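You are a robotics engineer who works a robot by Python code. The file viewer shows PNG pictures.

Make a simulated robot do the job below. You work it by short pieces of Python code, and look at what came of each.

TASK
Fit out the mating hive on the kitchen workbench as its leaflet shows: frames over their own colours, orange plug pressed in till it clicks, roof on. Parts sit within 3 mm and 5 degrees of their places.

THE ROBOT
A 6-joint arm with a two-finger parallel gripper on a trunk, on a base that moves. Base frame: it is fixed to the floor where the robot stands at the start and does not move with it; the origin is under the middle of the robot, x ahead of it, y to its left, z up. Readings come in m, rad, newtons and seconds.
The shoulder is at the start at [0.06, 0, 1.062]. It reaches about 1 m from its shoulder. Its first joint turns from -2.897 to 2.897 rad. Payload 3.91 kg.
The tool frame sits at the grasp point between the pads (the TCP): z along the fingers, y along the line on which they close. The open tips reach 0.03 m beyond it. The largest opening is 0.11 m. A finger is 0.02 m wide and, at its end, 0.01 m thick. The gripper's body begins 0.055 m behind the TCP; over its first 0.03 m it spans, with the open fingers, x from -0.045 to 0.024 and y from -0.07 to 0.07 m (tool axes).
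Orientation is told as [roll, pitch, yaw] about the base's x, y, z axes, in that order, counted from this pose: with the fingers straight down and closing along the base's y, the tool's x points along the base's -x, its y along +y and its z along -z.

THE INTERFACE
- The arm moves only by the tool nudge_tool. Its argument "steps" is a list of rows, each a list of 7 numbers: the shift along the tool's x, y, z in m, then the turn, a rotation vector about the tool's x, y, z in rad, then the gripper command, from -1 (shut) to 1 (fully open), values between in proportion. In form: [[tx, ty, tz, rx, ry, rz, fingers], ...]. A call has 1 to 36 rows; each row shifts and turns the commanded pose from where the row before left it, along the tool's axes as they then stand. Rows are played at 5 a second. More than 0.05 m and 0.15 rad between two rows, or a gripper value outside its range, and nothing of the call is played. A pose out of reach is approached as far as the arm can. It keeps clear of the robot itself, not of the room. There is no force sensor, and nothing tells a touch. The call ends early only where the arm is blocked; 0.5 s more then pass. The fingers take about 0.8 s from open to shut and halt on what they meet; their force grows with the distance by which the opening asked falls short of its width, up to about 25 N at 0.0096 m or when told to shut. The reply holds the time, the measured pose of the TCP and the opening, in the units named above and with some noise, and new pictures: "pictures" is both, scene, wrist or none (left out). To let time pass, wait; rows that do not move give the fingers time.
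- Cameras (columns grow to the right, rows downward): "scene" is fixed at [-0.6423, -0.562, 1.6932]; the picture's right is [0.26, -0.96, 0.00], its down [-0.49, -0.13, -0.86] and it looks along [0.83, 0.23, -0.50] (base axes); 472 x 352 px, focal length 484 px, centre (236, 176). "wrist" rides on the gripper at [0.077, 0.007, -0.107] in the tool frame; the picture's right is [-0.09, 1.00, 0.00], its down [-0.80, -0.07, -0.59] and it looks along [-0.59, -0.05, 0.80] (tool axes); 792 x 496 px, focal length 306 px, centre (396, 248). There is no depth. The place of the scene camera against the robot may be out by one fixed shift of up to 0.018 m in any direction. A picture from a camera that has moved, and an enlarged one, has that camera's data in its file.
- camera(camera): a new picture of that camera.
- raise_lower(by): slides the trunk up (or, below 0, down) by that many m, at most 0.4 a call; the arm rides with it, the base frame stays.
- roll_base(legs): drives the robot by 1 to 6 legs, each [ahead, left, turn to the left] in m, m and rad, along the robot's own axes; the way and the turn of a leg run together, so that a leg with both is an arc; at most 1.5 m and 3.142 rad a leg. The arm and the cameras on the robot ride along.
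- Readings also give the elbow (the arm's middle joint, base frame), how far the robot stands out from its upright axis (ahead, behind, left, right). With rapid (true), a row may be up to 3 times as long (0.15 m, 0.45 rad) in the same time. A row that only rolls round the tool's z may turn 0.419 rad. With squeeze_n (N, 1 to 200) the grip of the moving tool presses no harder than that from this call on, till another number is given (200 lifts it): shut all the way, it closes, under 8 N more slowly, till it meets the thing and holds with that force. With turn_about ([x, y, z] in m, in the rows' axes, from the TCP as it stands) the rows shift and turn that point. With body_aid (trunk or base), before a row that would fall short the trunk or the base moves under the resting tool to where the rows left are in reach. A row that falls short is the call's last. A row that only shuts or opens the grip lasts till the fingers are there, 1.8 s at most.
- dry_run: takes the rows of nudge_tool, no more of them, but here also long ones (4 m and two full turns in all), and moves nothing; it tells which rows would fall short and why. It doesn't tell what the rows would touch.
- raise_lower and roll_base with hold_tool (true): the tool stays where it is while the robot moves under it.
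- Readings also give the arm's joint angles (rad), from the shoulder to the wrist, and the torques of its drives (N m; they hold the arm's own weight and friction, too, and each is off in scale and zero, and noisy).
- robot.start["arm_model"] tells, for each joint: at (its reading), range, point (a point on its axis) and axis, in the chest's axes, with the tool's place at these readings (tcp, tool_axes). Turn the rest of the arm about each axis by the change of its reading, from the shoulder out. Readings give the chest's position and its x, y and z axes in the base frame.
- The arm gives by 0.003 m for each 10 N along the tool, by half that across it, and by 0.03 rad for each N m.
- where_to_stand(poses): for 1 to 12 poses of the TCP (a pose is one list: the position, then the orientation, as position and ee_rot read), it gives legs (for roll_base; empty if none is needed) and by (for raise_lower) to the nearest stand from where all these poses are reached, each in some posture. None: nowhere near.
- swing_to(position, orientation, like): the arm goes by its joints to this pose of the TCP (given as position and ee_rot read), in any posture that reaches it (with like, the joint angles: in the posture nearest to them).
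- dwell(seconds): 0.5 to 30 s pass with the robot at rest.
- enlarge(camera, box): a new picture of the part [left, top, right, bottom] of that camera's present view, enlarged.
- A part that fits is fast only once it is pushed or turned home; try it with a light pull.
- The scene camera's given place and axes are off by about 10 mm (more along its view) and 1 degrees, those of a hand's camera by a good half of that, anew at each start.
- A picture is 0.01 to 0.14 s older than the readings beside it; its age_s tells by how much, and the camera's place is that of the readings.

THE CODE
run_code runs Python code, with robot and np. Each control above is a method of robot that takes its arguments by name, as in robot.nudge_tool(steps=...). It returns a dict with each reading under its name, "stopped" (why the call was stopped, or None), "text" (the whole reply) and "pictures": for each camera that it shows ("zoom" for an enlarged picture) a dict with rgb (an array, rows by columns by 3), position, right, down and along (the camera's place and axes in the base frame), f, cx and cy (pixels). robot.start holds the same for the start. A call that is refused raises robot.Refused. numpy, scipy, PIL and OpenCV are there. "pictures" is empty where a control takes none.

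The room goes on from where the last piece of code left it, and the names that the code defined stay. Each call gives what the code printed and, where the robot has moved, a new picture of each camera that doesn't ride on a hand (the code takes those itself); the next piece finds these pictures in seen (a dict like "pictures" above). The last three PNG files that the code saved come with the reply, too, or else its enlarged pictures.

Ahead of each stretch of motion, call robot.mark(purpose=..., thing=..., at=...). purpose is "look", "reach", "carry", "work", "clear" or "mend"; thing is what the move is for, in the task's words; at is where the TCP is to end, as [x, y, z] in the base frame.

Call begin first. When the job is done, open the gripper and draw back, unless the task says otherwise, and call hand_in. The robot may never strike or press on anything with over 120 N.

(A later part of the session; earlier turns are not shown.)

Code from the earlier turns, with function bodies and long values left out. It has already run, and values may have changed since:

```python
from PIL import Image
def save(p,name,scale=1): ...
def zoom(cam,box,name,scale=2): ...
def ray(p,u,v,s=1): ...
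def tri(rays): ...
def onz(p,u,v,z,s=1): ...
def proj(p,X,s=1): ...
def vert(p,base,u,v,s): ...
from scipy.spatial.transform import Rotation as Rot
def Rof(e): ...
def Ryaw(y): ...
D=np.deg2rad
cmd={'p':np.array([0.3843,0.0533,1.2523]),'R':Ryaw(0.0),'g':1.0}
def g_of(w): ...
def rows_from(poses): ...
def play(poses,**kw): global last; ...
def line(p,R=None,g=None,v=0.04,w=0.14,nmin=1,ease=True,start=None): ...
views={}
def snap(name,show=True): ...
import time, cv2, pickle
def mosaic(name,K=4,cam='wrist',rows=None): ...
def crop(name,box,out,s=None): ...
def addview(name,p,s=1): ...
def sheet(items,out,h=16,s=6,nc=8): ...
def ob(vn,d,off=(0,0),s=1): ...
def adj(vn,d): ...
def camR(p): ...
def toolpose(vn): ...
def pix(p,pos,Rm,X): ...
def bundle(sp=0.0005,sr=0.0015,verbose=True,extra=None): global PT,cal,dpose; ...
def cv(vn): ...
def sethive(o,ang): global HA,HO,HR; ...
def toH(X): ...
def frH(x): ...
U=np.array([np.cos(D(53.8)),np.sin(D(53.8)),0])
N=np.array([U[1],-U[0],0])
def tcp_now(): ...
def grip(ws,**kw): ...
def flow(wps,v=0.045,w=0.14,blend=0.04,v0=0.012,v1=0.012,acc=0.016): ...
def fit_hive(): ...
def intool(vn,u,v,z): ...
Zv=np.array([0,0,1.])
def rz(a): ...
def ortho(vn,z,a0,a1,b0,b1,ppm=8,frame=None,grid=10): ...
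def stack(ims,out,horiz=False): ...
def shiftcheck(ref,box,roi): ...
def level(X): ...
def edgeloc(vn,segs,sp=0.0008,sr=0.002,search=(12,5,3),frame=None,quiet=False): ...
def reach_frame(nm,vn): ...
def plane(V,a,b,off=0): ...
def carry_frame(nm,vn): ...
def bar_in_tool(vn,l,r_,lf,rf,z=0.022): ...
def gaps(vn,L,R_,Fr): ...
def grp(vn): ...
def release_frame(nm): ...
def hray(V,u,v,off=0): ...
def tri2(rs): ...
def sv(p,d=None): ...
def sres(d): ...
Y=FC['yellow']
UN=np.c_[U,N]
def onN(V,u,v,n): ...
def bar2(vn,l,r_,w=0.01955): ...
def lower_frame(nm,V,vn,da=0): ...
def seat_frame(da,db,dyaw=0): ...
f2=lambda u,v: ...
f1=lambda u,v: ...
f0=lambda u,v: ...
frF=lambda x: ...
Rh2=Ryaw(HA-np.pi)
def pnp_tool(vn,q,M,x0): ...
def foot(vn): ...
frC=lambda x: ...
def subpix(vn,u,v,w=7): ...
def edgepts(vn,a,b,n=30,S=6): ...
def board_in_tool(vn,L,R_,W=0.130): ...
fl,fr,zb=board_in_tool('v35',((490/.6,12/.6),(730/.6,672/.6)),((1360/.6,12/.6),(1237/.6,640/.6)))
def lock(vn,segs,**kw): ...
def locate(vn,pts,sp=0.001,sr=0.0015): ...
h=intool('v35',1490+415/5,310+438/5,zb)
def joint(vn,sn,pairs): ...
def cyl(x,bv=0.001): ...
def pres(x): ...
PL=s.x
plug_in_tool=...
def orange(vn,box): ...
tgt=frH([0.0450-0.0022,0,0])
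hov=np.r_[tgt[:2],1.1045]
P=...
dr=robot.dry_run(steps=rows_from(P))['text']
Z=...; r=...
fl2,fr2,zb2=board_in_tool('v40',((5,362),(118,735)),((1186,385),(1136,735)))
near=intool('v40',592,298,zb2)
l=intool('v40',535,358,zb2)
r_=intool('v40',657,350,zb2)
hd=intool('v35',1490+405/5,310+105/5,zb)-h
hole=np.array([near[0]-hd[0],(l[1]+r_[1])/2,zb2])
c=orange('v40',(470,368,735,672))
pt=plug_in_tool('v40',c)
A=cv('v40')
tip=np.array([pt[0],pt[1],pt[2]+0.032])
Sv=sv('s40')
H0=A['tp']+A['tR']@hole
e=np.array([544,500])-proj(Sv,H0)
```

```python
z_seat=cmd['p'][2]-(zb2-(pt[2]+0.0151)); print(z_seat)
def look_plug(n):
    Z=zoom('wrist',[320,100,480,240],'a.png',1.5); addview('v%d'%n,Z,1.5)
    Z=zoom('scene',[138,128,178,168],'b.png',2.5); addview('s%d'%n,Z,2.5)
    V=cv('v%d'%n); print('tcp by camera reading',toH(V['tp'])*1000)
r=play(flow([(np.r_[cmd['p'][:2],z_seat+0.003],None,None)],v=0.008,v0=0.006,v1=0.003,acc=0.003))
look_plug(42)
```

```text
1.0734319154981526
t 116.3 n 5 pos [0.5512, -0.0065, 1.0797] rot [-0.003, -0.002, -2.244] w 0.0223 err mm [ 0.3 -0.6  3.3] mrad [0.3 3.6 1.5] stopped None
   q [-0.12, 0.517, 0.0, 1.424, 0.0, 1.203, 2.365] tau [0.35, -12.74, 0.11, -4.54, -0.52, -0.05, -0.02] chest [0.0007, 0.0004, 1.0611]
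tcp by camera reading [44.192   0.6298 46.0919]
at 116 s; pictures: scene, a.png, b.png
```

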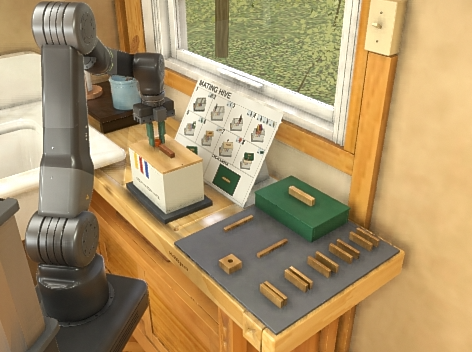

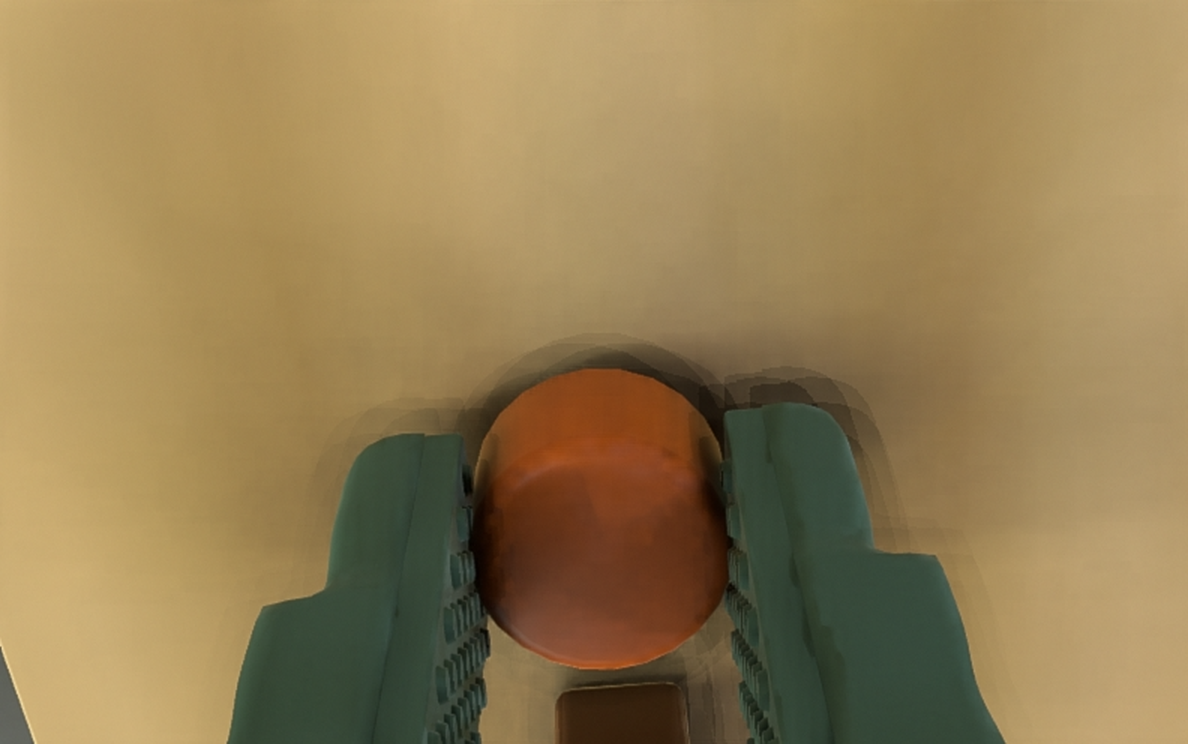

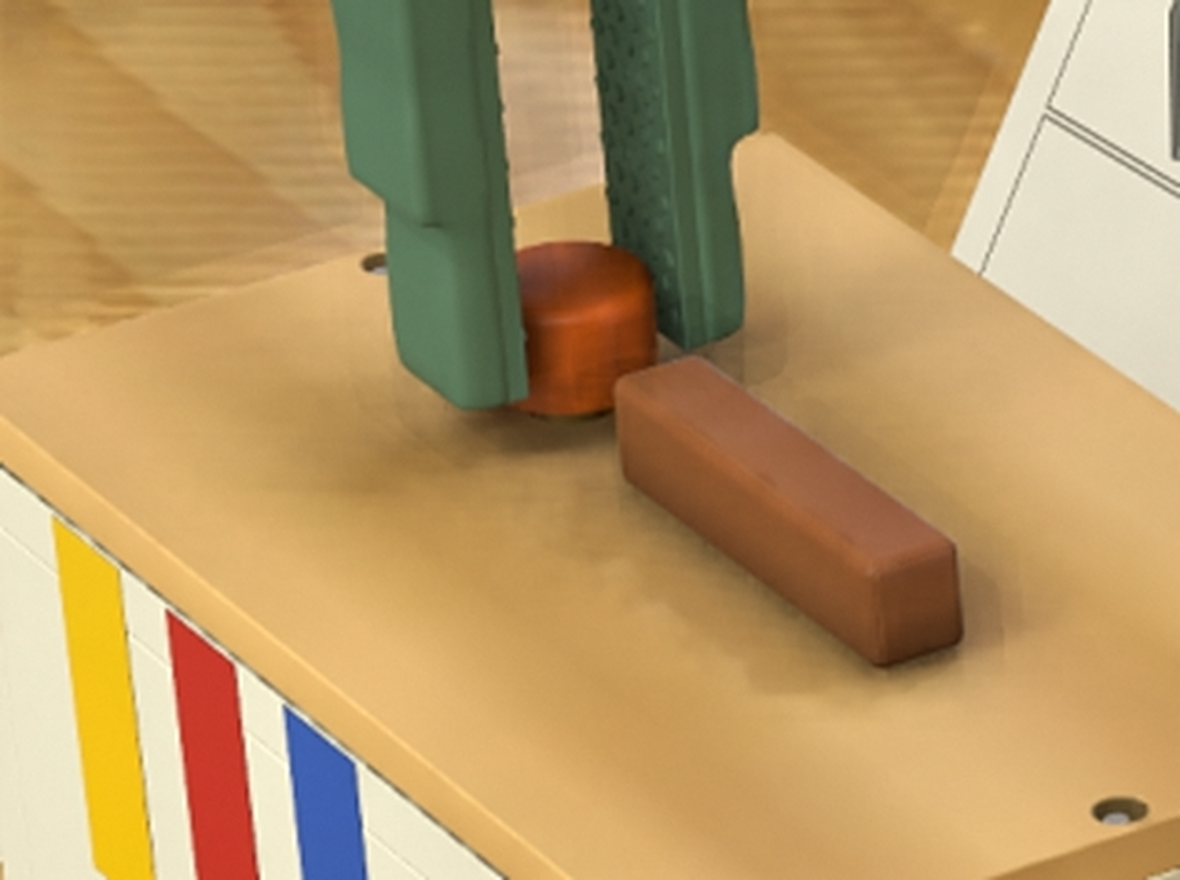

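```python
robot.mark(purpose='work',thing='orange plug',at=[float(cmd['p'][0]),float(cmd['p'][1]),float(z_seat)])
p0=cmd['p'].copy()
r=play([(p0-z*Zv,cmd['R'],-1) for z in (0.002,0.004,0.0055)])
look_plug(43)
```

```text
t 117.1 n 3 pos [0.5513, -0.0066, 1.0751] rot [-0.003, -0.002, -2.244] w 0.0223 err mm [ 0.4 -0.7  4.2] mrad [0.3 3.6 1.5] stopped None
   q [-0.12, 0.522, 0.0, 1.429, 0.0, 1.194, 2.365] tau [0.37, -11.25, -0.22, -3.83, -0.41, -0.16, 0.02] chest [0.0006, 0.0004, 1.061]
tcp by camera reading [42.2919 -0.7475 42.1875]
at 117 s; pictures: scene, a.png, b.png
```

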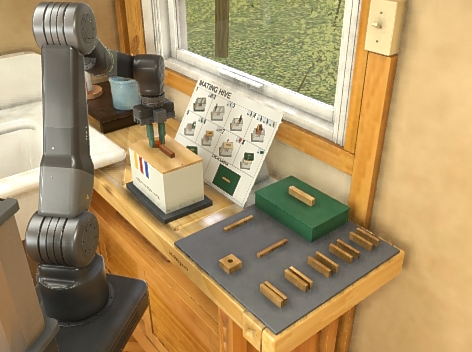

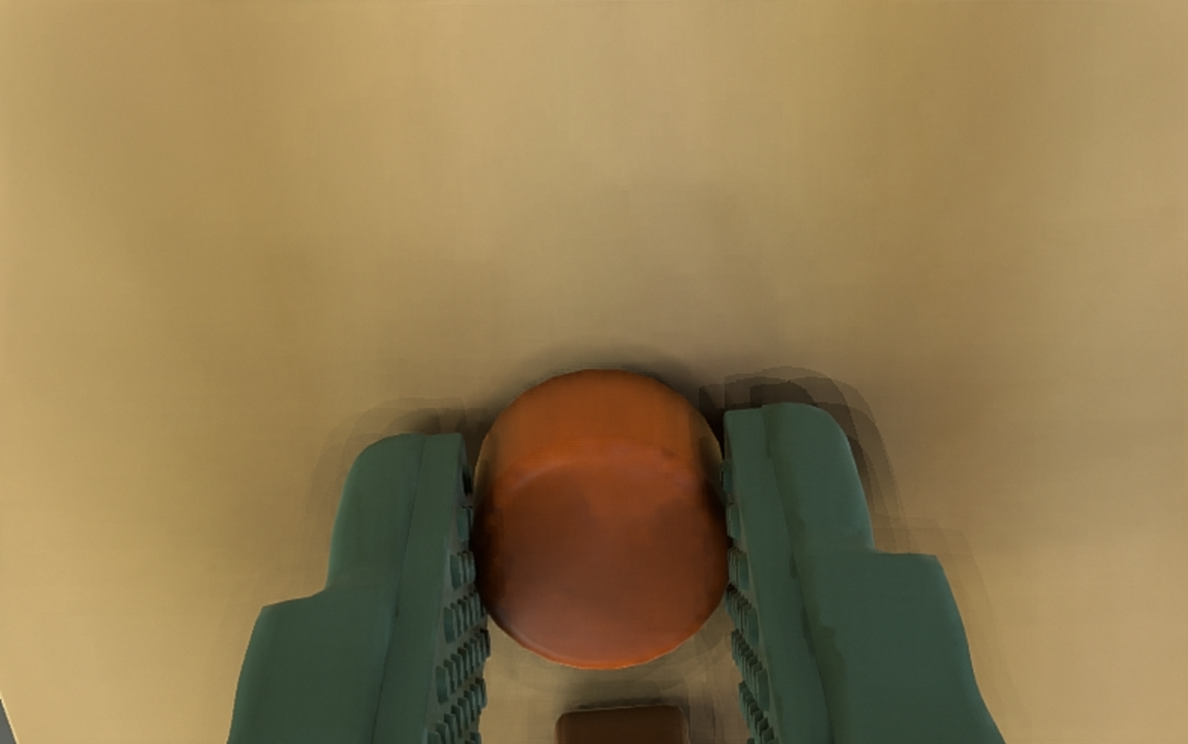

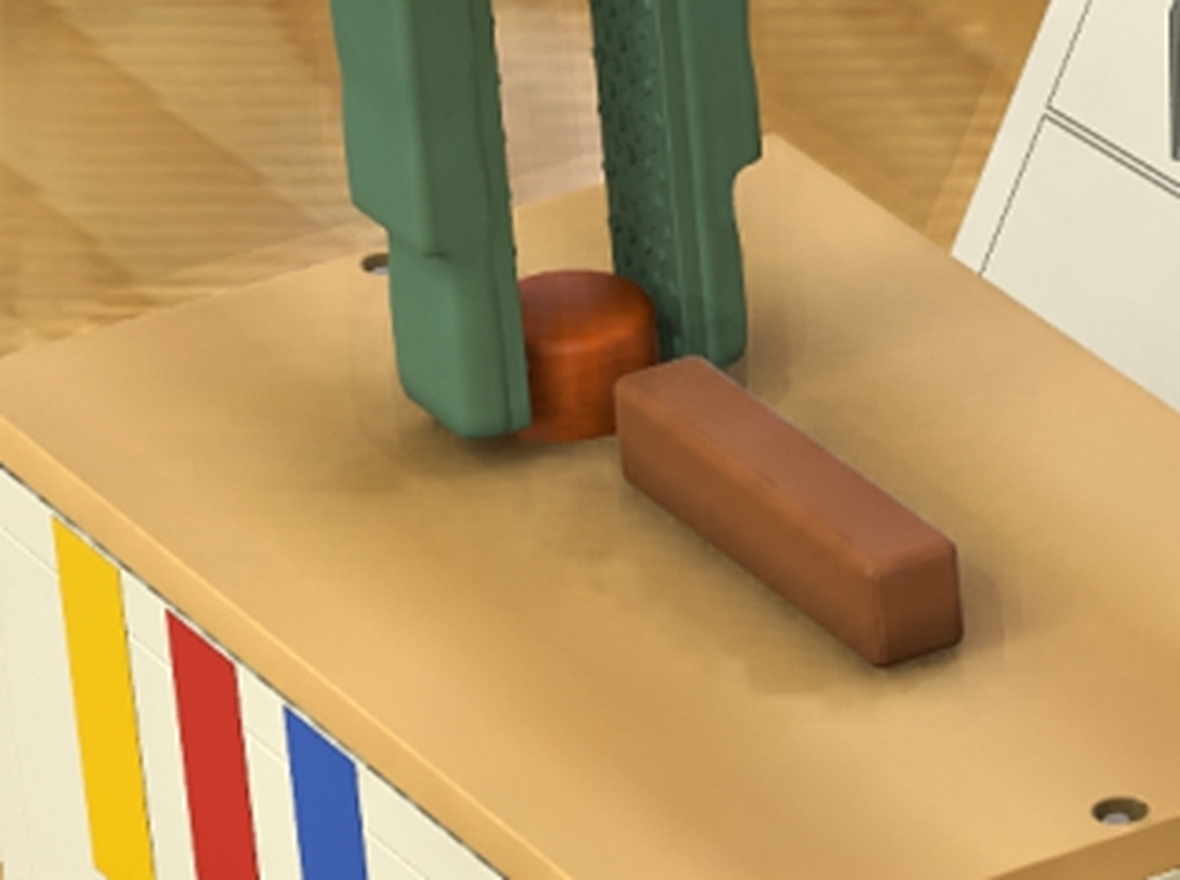

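```python
p0=cmd['p'].copy()
r=play([(p0-z*Zv,cmd['R'],-1) for z in (0.002,0.004)])
look_plug(44)
def dshift(a,b,roi):
    A_=cv2.cvtColor(views[a]['rgb'],cv2.COLOR_RGB2GRAY).astype(np.float32); B_=cv2.cvtColor(views[b]['rgb'],cv2.COLOR_RGB2GRAY).astype(np.float32)
    x0,y0,x1,y1=roi; rs=cv2.matchTemplate(B_,A_[y0:y1,x0:x1],cv2.TM_CCOEFF_NORMED); _,mx,_,loc=cv2.minMaxLoc(rs); return (loc[0]-x0,loc[1]-y0),round(mx,3)
print('plug',dshift('s43','s44',(525,255,660,350)),'finger',dshift('s43','s44',(335,170,470,300)),'board',dshift('s43','s44',(850,520,990,680)),'in hand',dshift('v43','v44',(500,355,700,440)))
```

```text
t 117.7 n 2 pos [0.5513, -0.0066, 1.0748] rot [0.002, 0.0, -2.245] w 0.0223 err mm [ 0.4 -0.7  7.9] mrad [-1.2 -1.6  0.5] stopped None
   q [-0.12, 0.522, 0.0, 1.429, 0.0, 1.19, 2.367] tau [0.42, -7.1, 0.01, -0.97, 0.05, -0.15, -0.01] chest [-0.0, 0.0002, 1.0616]
tcp by camera reading [43.1282  0.1431 42.1797]
plug ((0, 1), 0.996) finger ((-1, 0), 0.997) board ((0, 0), 0.999) in hand ((0, 1), 0.99)
at 118 s; pictures: scene, a.png, b.png
```

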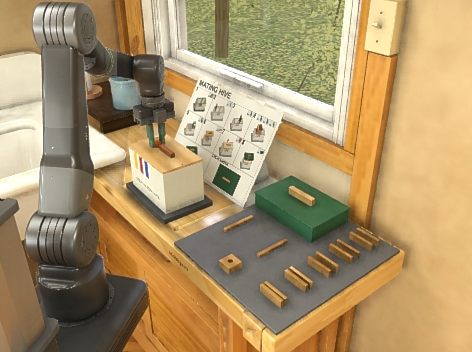

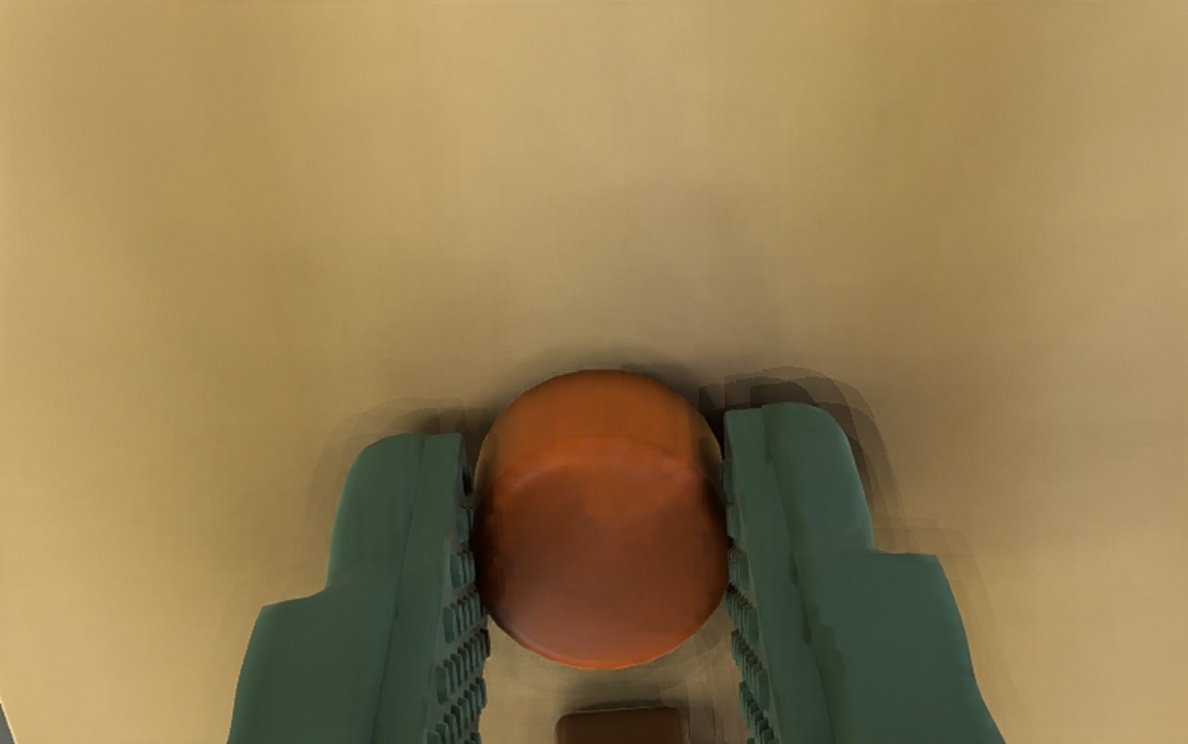

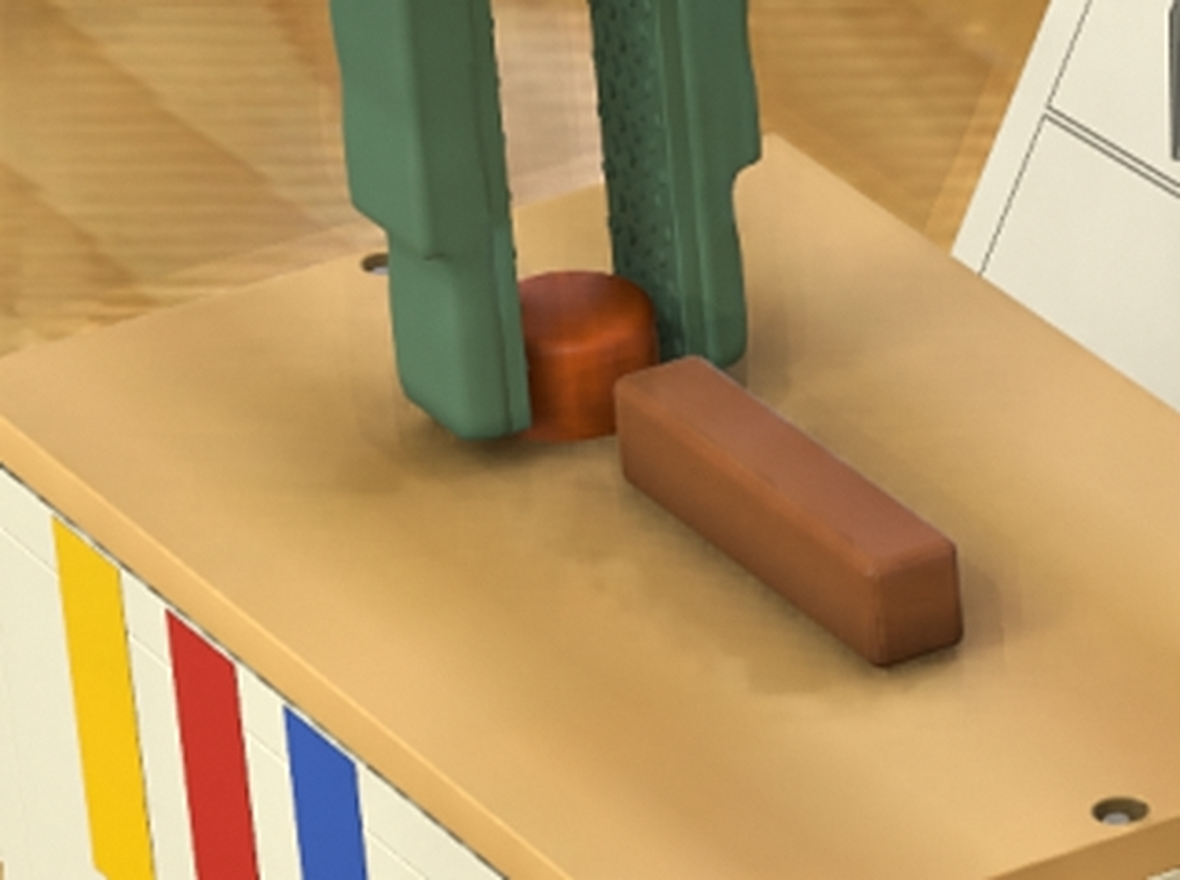

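```python
S4=sv('s44'); S0=sv('s40')
H0=onz(S0,544,500,HO[2]+0.008); print(toH(H0)*1000,proj(S4,H0))
vd=(H0-S4['position'])*[1,1,0]; vd/=np.linalg.norm(vd)
Sp=sv('s37p'); dist=(np.r_[PL[:3]]-Sp['position'])@Sp['along']; print('head dia',205/Sp['f']*dist*1000)
for rr in (0.0115,0.012): print(rr,[proj(S4,H0-vd*rr+[0,0,z]) for z in (0,0.001,0.002)])
crop('s44',(490,250,690,470),'a.png',5)
m=mosaic('v45'); crop('v45',(600,0,2600,1200),'b.png',0.7)
fl3,fr3,zb3=board_in_tool('v45',((800,40),(1210,1120)),((2265,20),(2060,1070)))
print('head bottom in tool',(pt[2]+0.0151)*1000)
```

```text
[43.8452 -0.5377  8.    ] [570.7704 401.5077]
head dia 23.953445354617305
0.0115 [array([574.0985, 438.8944]), array([573.5095, 432.2782]), array([572.9201, 425.6573])]
0.012 [array([574.2442, 440.5315]), array([573.6551, 433.9138]), array([573.0656, 427.2916])]
left [-65.9922  -1.0242] right [64.0078 -0.1439] z 32.10088619567429
head bottom in tool 32.711748262361965
at 118 s; pictures: a.png, b.png
```

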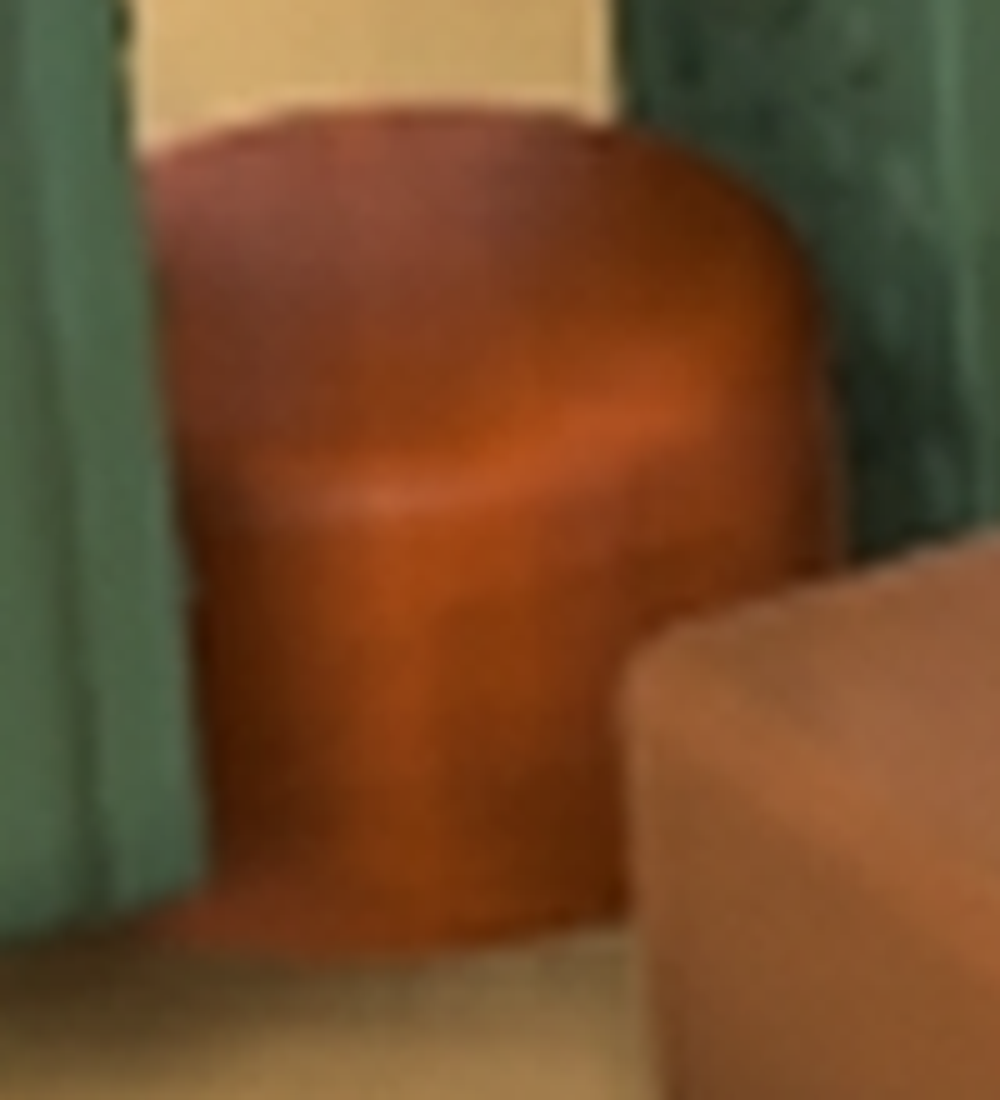

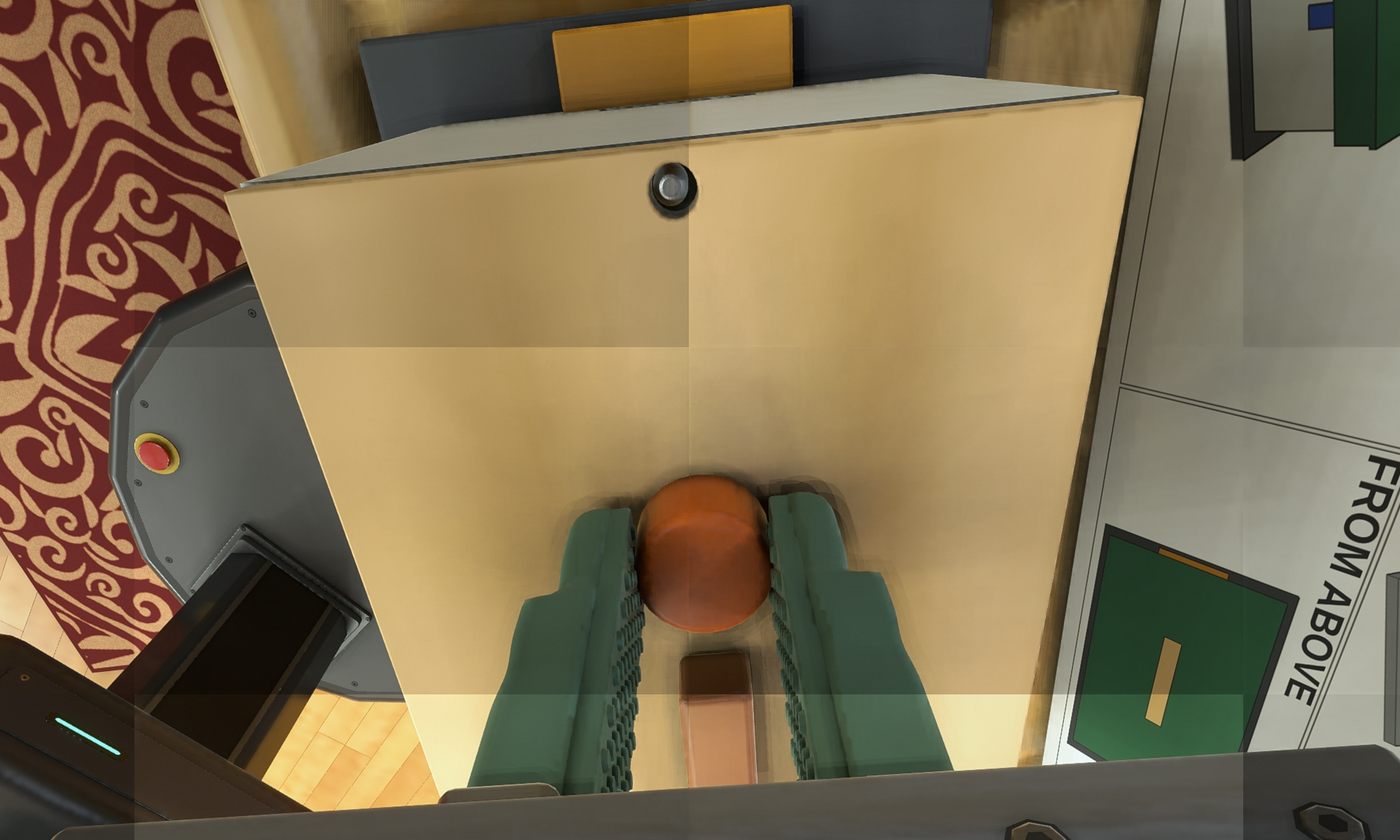

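```python
xy=cmd['p'][:2].copy(); robot.mark(purpose='work',thing='orange plug',at=[float(xy[0]),float(xy[1]),1.0772])
r=play([(np.r_[xy,z],cmd['R'],-1) for z in (1.071,1.075,1.0772)])
look_plug(46)
print('plug',dshift('s44','s46',(525,255,660,350)),'finger',dshift('s44','s46',(335,170,470,300)),'handle',dshift('s44','s46',(850,520,990,680)),'handle near',dshift('s44','s46',(665,345,760,420)),'in hand',dshift('v44','v46',(500,355,700,440)),'handle in hand',dshift('v44','v46',(540,690,700,740)))
```

```text
t 118.6 n 3 pos [0.5512, -0.0062, 1.0755] rot [-0.004, -0.005, -2.248] w 0.0223 err mm [ 0.3 -0.3 -1.7] mrad [-1.4  6.2 -2.5] stopped None
   q [-0.12, 0.52, 0.0, 1.426, 0.0, 1.199, 2.367] tau [0.79, -17.84, 0.01, -7.38, -0.86, -0.1, -0.04] chest [0.0012, -0.0011, 1.0621]
tcp by camera reading [42.3511  0.1519 43.0782]
plug ((1, -6), 0.993) finger ((2, -6), 0.984) handle ((1, -2), 0.994) handle near ((1, -4), 0.985) in hand ((0, 0), 0.994) handle in hand ((-1, 0), 0.994)
at 119 s; pictures: scene, a.png, b.png
```

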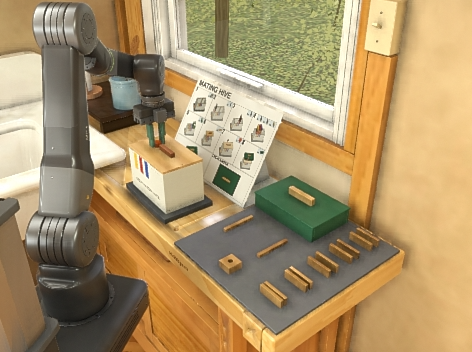

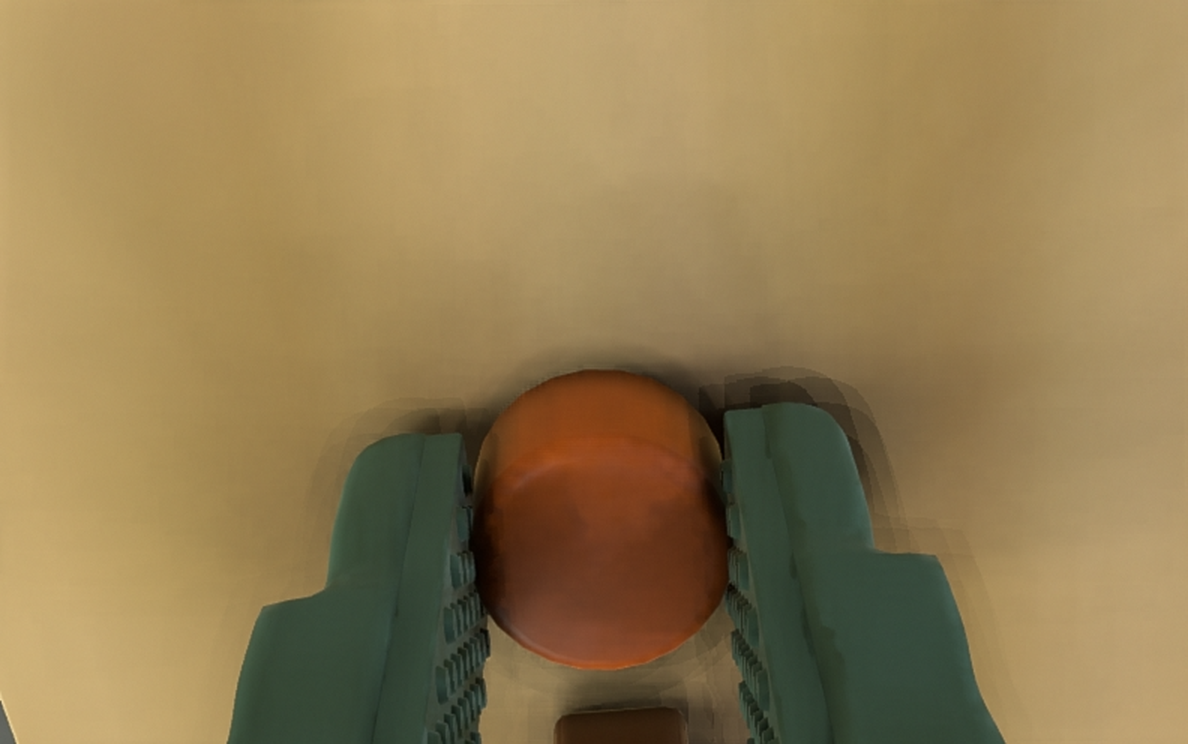

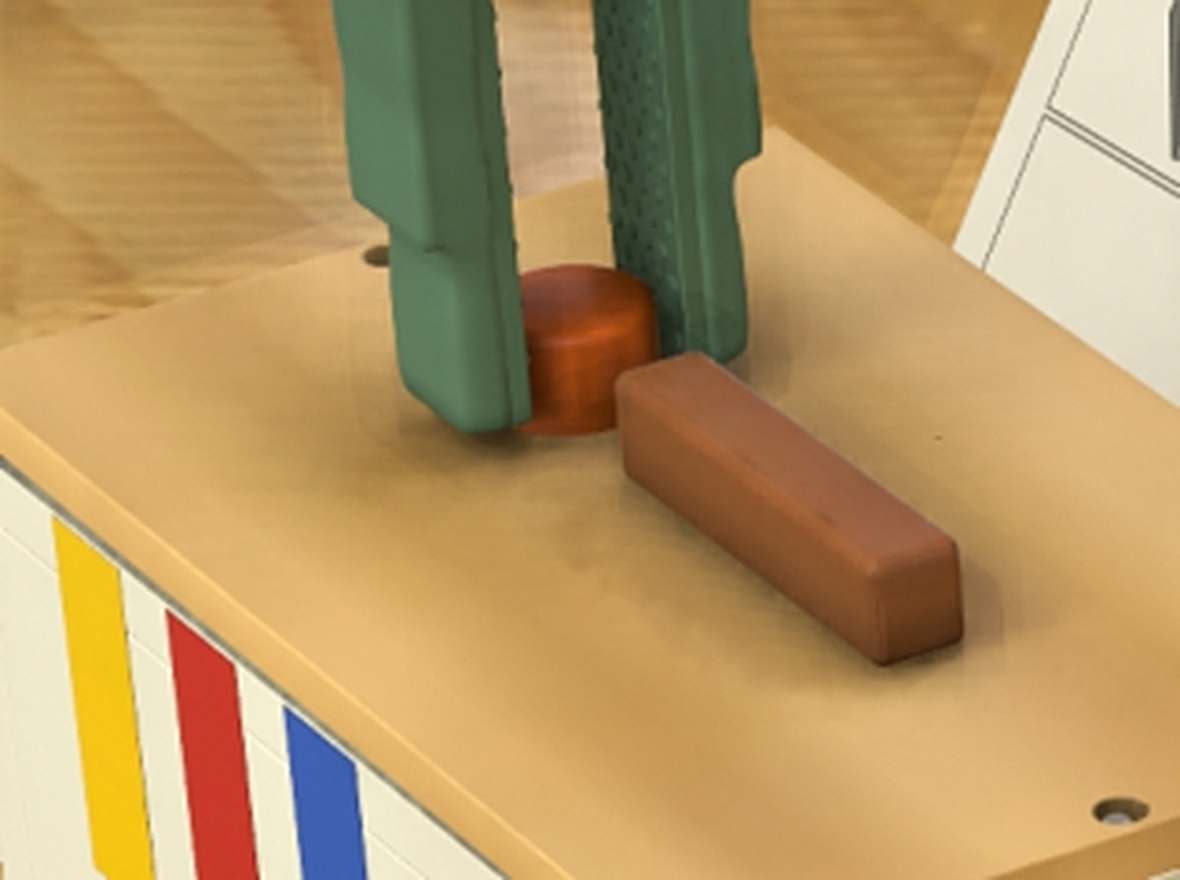

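```python
robot.mark(purpose='clear',thing='orange plug',at=[float(xy[0]),float(xy[1]),1.12])
r=play([(np.r_[xy,1.0742],cmd['R'],-1),(np.r_[xy,1.0742],cmd['R'],g_of(0.036))])
Z=zoom('scene',[138,128,178,168],'a.png',1.5); addview('s47',Z,2.5)
print('plug',dshift('s44','s47',(535,255,650,350)),'handle',dshift('s44','s47',(850,520,990,680)),'handle near',dshift('s44','s47',(665,365,760,420)))
Z=zoom('scene',[250,168,355,248],'b.png',3); addview('s48',Z,3)
stack([Image.fromarray(views['v13']['rgb']).crop((1920,740,2240,990)).resize((960,750),Image.LANCZOS),Image.fromarray(views['v28']['rgb']).crop((2050,760,2500,1110)).resize((900,700),Image.LANCZOS)],'c.png',True)
```

```text
t 119.5 n 2 pos [0.5519, -0.0059, 1.0729] rot [-0.002, -0.003, -2.248] w 0.0362 err mm [ 1.  -0.  -1.3] mrad [-1.1  3.4 -2.5] stopped None
   q [-0.12, 0.522, 0.0, 1.431, 0.0, 1.19, 2.367] tau [0.19, -17.61, -0.11, -7.15, -0.88, -0.07, -0.02] chest [0.0011, -0.0011, 1.0623]
plug ((51, 0), 0.733) handle ((2, 0), 0.995) handle near ((25, 17), 0.872)
at 120 s; pictures: scene, a.png, b.png, c.png
```

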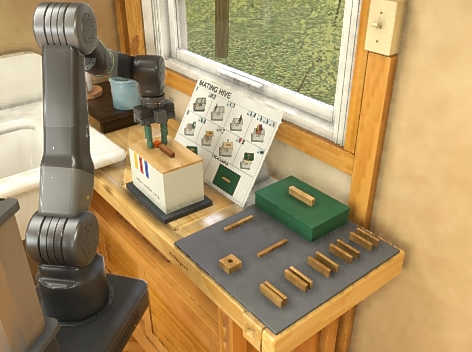

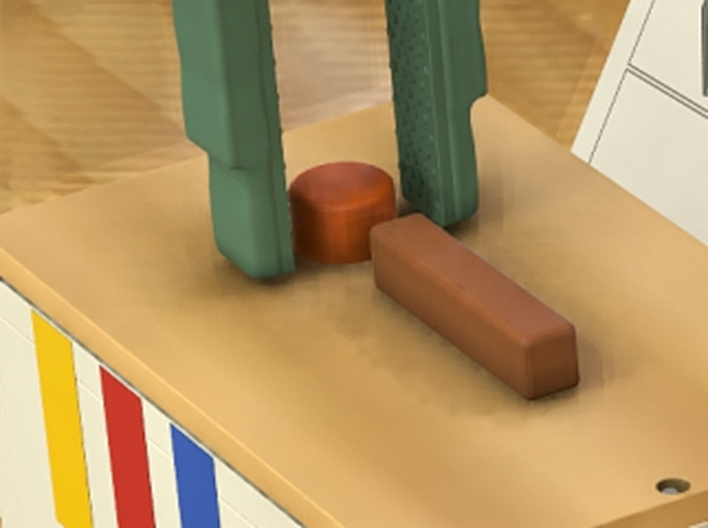

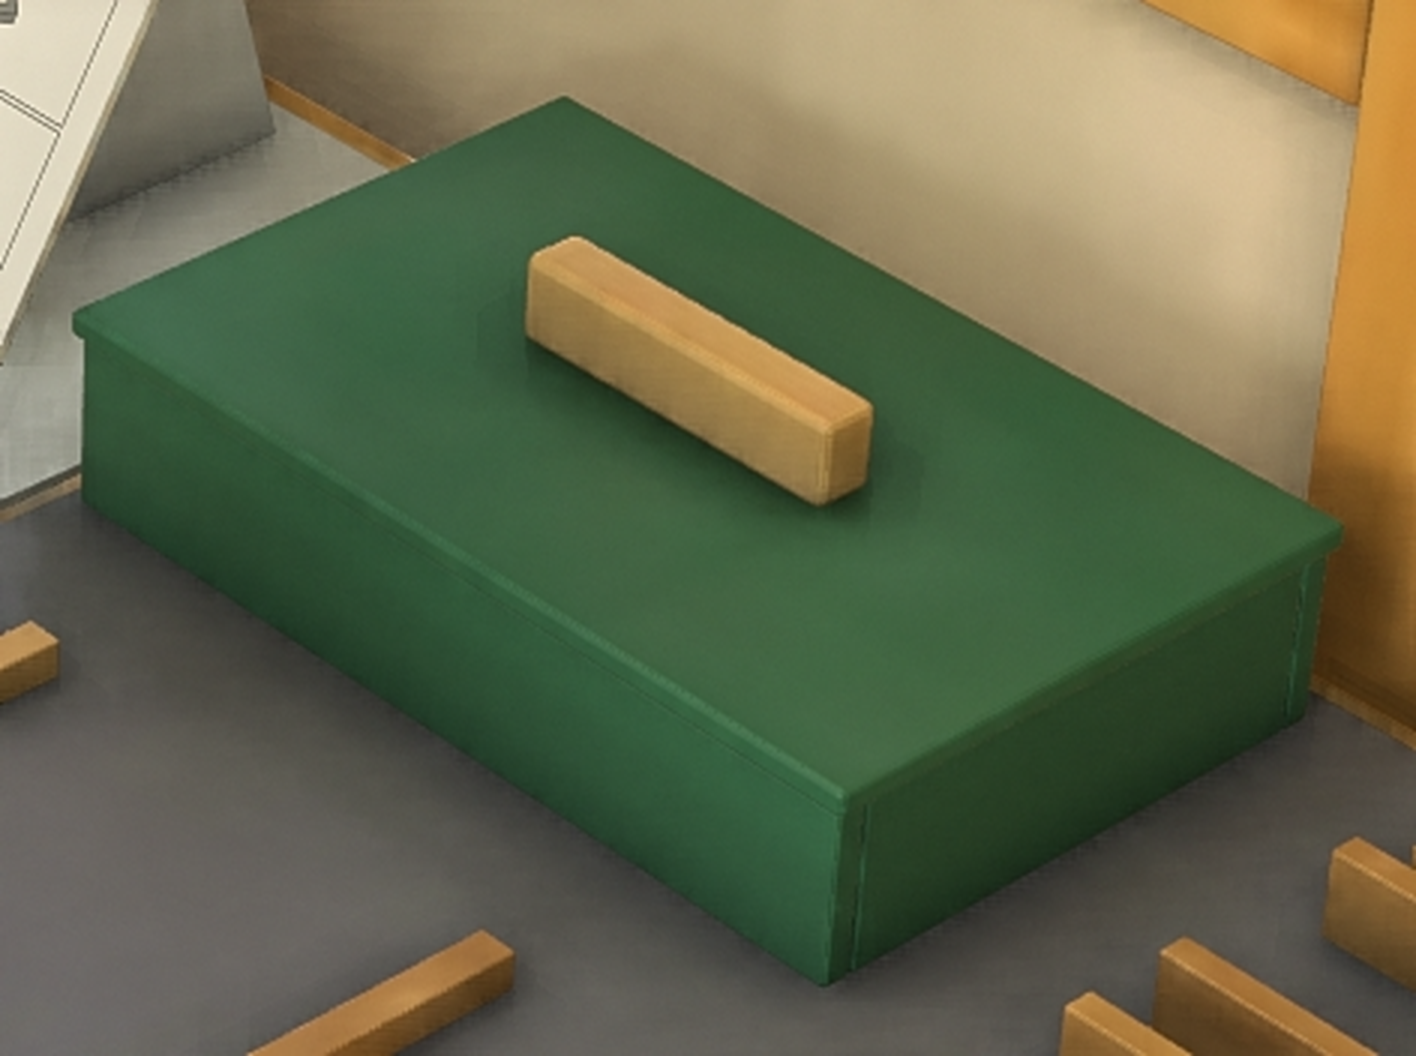

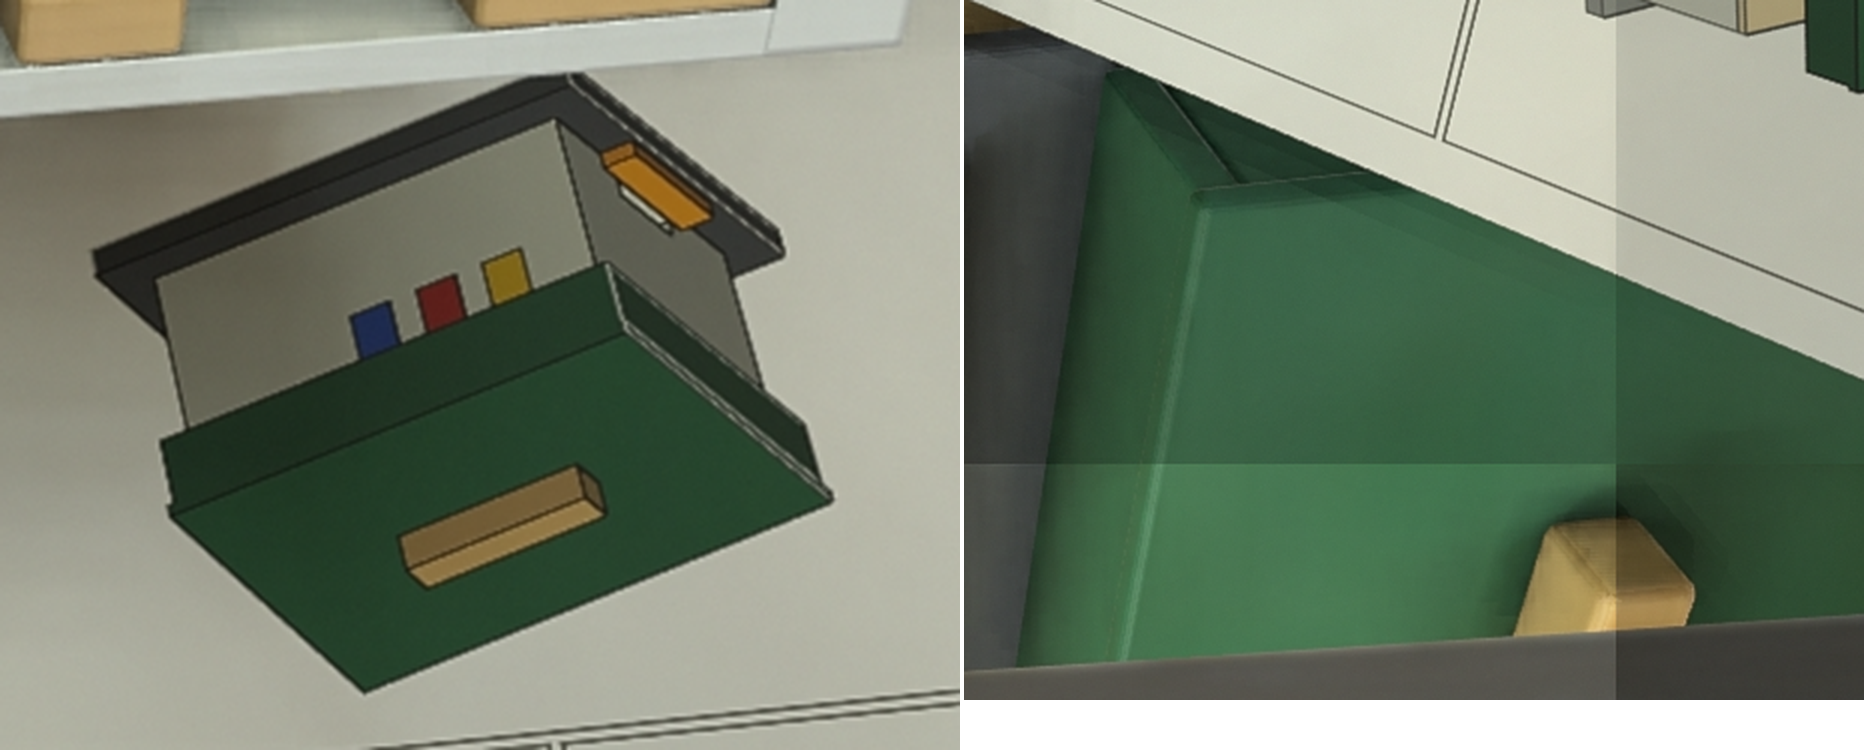

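```python
S8=sv('s48')
bFR=onz(S8,828,988,0.8958); bFL=onz(S8,82,498,0.8958); bBR=onz(S8,1304,718,0.8958); print(bFR,bFL,bBR,np.linalg.norm(bFR-bFL),np.linalg.norm(bFR-bBR))
tFL,rr=tri([ray(S8,73,315),ray(cv('v2'),2300+345,500+80),ray(cv('v28'),2050+(1197-964)/2,760+203/2)]); print(tFL,rr)
tBL,rr=tri([ray(S8,565,95),ray(cv('v2'),2300+603,500+367)]); print(tBL,rr)
zt=(tFL[2]+tBL[2])/2
T={k:onz(S8,*q,zt) for k,q in dict(FL=(73,314),BL=(565,95),BR=(1344,527),FR=(846,797)).items()}
rc=np.mean(list(T.values()),0); d=(T['FL']+T['BL']-T['FR']-T['BR'])/2; d2=(T['BR']+T['BL']-T['FR']-T['FL'])/2
print(rc,np.linalg.norm(d),np.linalg.norm(d2),np.degrees(np.arctan2(d[1],d[0])),np.degrees(np.arctan2(d2[1],d2[0])),(rc-Y)@UN,toH(rc))
hb=onz(S8,820,508,zt); ht=vert(S8,hb,826,428,1); print((hb-rc)@UN,ht[2]-zt)
frR=lambda x: rc+np.asarray(x)@np.array([U,N,Zv])
stack([ortho(v,0,-125,125,-85,85,3,frame=frR) for v in('v2','v0p')],'a.png',True)
stack([ortho(v,20,-55,55,-20,20,8,frame=frR) for v in('v2','v0p','v28')],'b.png')
print('seam',(onz(S8,853,972,0.8958)-bFR)@UN)
```

```text
[ 0.3928 -0.4984  0.8958] [ 0.5277 -0.3142  0.8958] [ 0.5121 -0.585   0.8958] 0.22821607333637978 0.1473795579224861
[ 0.5268 -0.311   0.9439] [0.0004 0.0001 0.0003]
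[ 0.6494 -0.401   0.9452] [0.0003 0.0003]
[ 0.5204 -0.4495  0.9445] 0.23168845882211195 0.1523831074254814 53.72687747179535 -35.94307120680355 [ 0.1999 -0.0345] [-0.3227  0.2533 -0.0888]
[-0.0418 -0.0047] 0.01998813332829419
seam [0.0004 0.0077]
at 120 s; pictures: a.png, b.png
```

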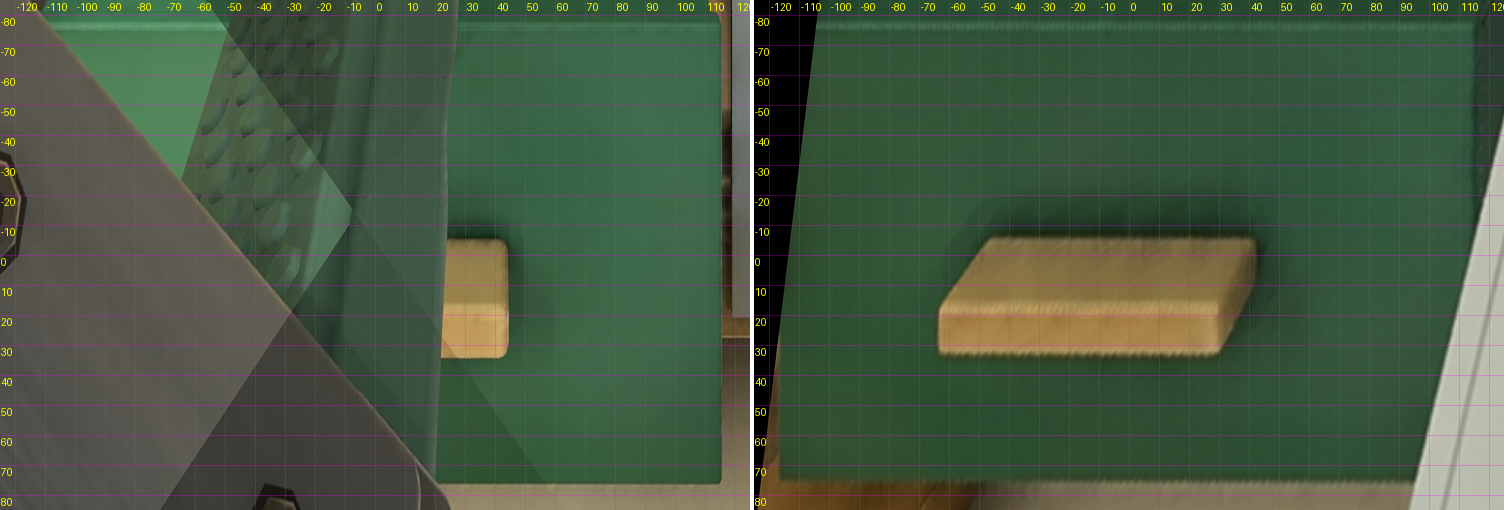

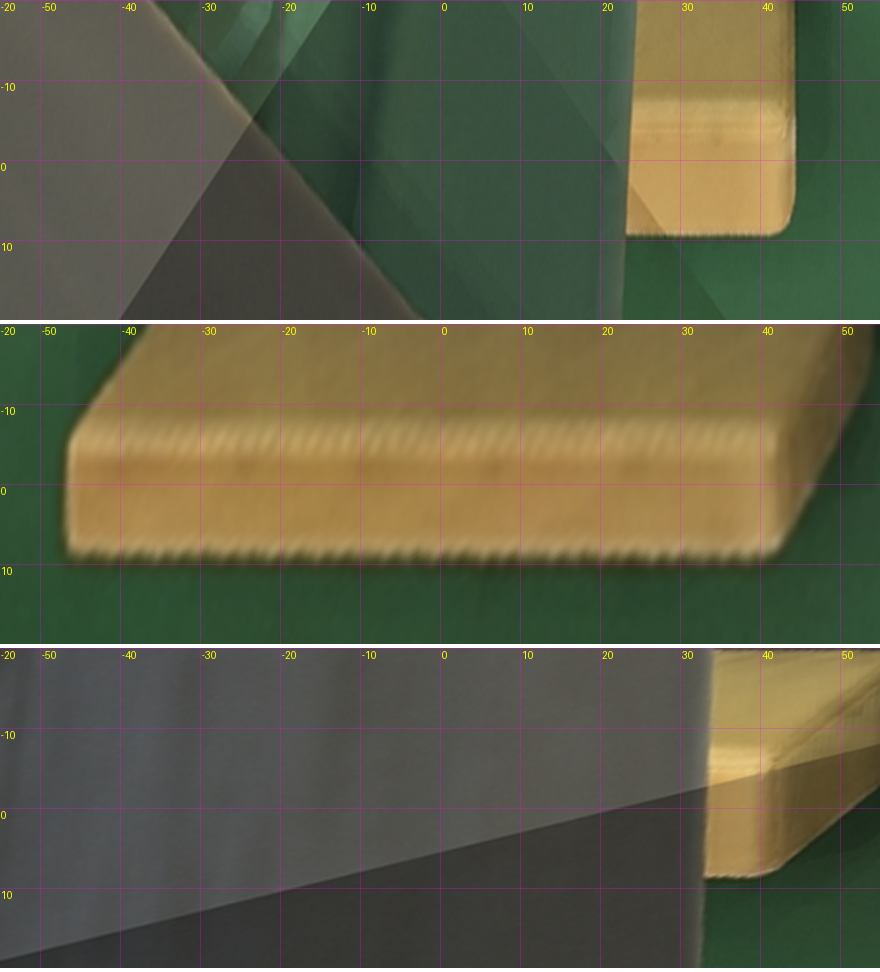

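```python
gp=rc-0.0010*U+0.0008*N; gp[2]=0.9790; Rr=Ryaw(D(53.85-180))
robot.mark(purpose='reach',thing='roof',at=[float(x) for x in gp])
P=flow([(np.r_[cmd['p'][:2],1.135],None,None),(np.r_[gp[:2],1.10],Rr,g_of(0.036)),(gp,None,None)],blend=0.03,v0=0.010,v1=0.005,acc=0.012)
print(np.array([toH(p) for p,_,_ in P])*1000); dr=robot.dry_run(steps=rows_from(P))['text']; print(dr)
if 'every row' in dr:
    r=play(P); m=mosaic('v49'); crop('v49',(0,0,3168,1200),'a.png',0.6)
Z=zoom('scene',[125,125,205,195],'b.png',3); addview('s49',Z,3)
```

```text
[[  42.8      -0.       50.8353]
 [  42.791     0.0063   72.7808]
 [  28.5383    9.889    98.5942]
 [  -8.2109   35.3709   96.7883]
 [ -44.9862   60.8709   93.2761]
 [ -81.7614   86.3708   89.764 ]
 [-118.5367  111.8707   86.2518]
 [-155.3119  137.3706   82.7397]
 [-192.0872  162.8705   79.2275]
 [-228.8624  188.3705   75.7153]
 [-265.6377  213.8704   72.2032]
 [-302.4007  239.3619   68.5468]
 [-323.6749  254.1134   37.4325]
 [-323.6795  254.1166   -3.4661]
 [-323.6795  254.1166  -32.3944]
 [-323.6795  254.1166  -49.3524]
 [-323.6795  254.1166  -54.34  ]]
every row is in reach
t 124.0 n 17 pos [0.5194, -0.4509, 0.9788] rot [0.002, 0.0, -2.199] w 0.0362 err mm [-1.1 -0.1 -0.2] mrad [-1.2 -1.6  2.7] stopped None
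   q [0.674, 0.939, 0.0, 0.983, 0.0, 1.215, 1.525] tau [0.05, -25.44, -0.18, -7.42, -0.89, 0.1, 0.02] chest [0.0018, -0.0021, 1.0616]
at 124 s; pictures: scene, a.png, b.png
```

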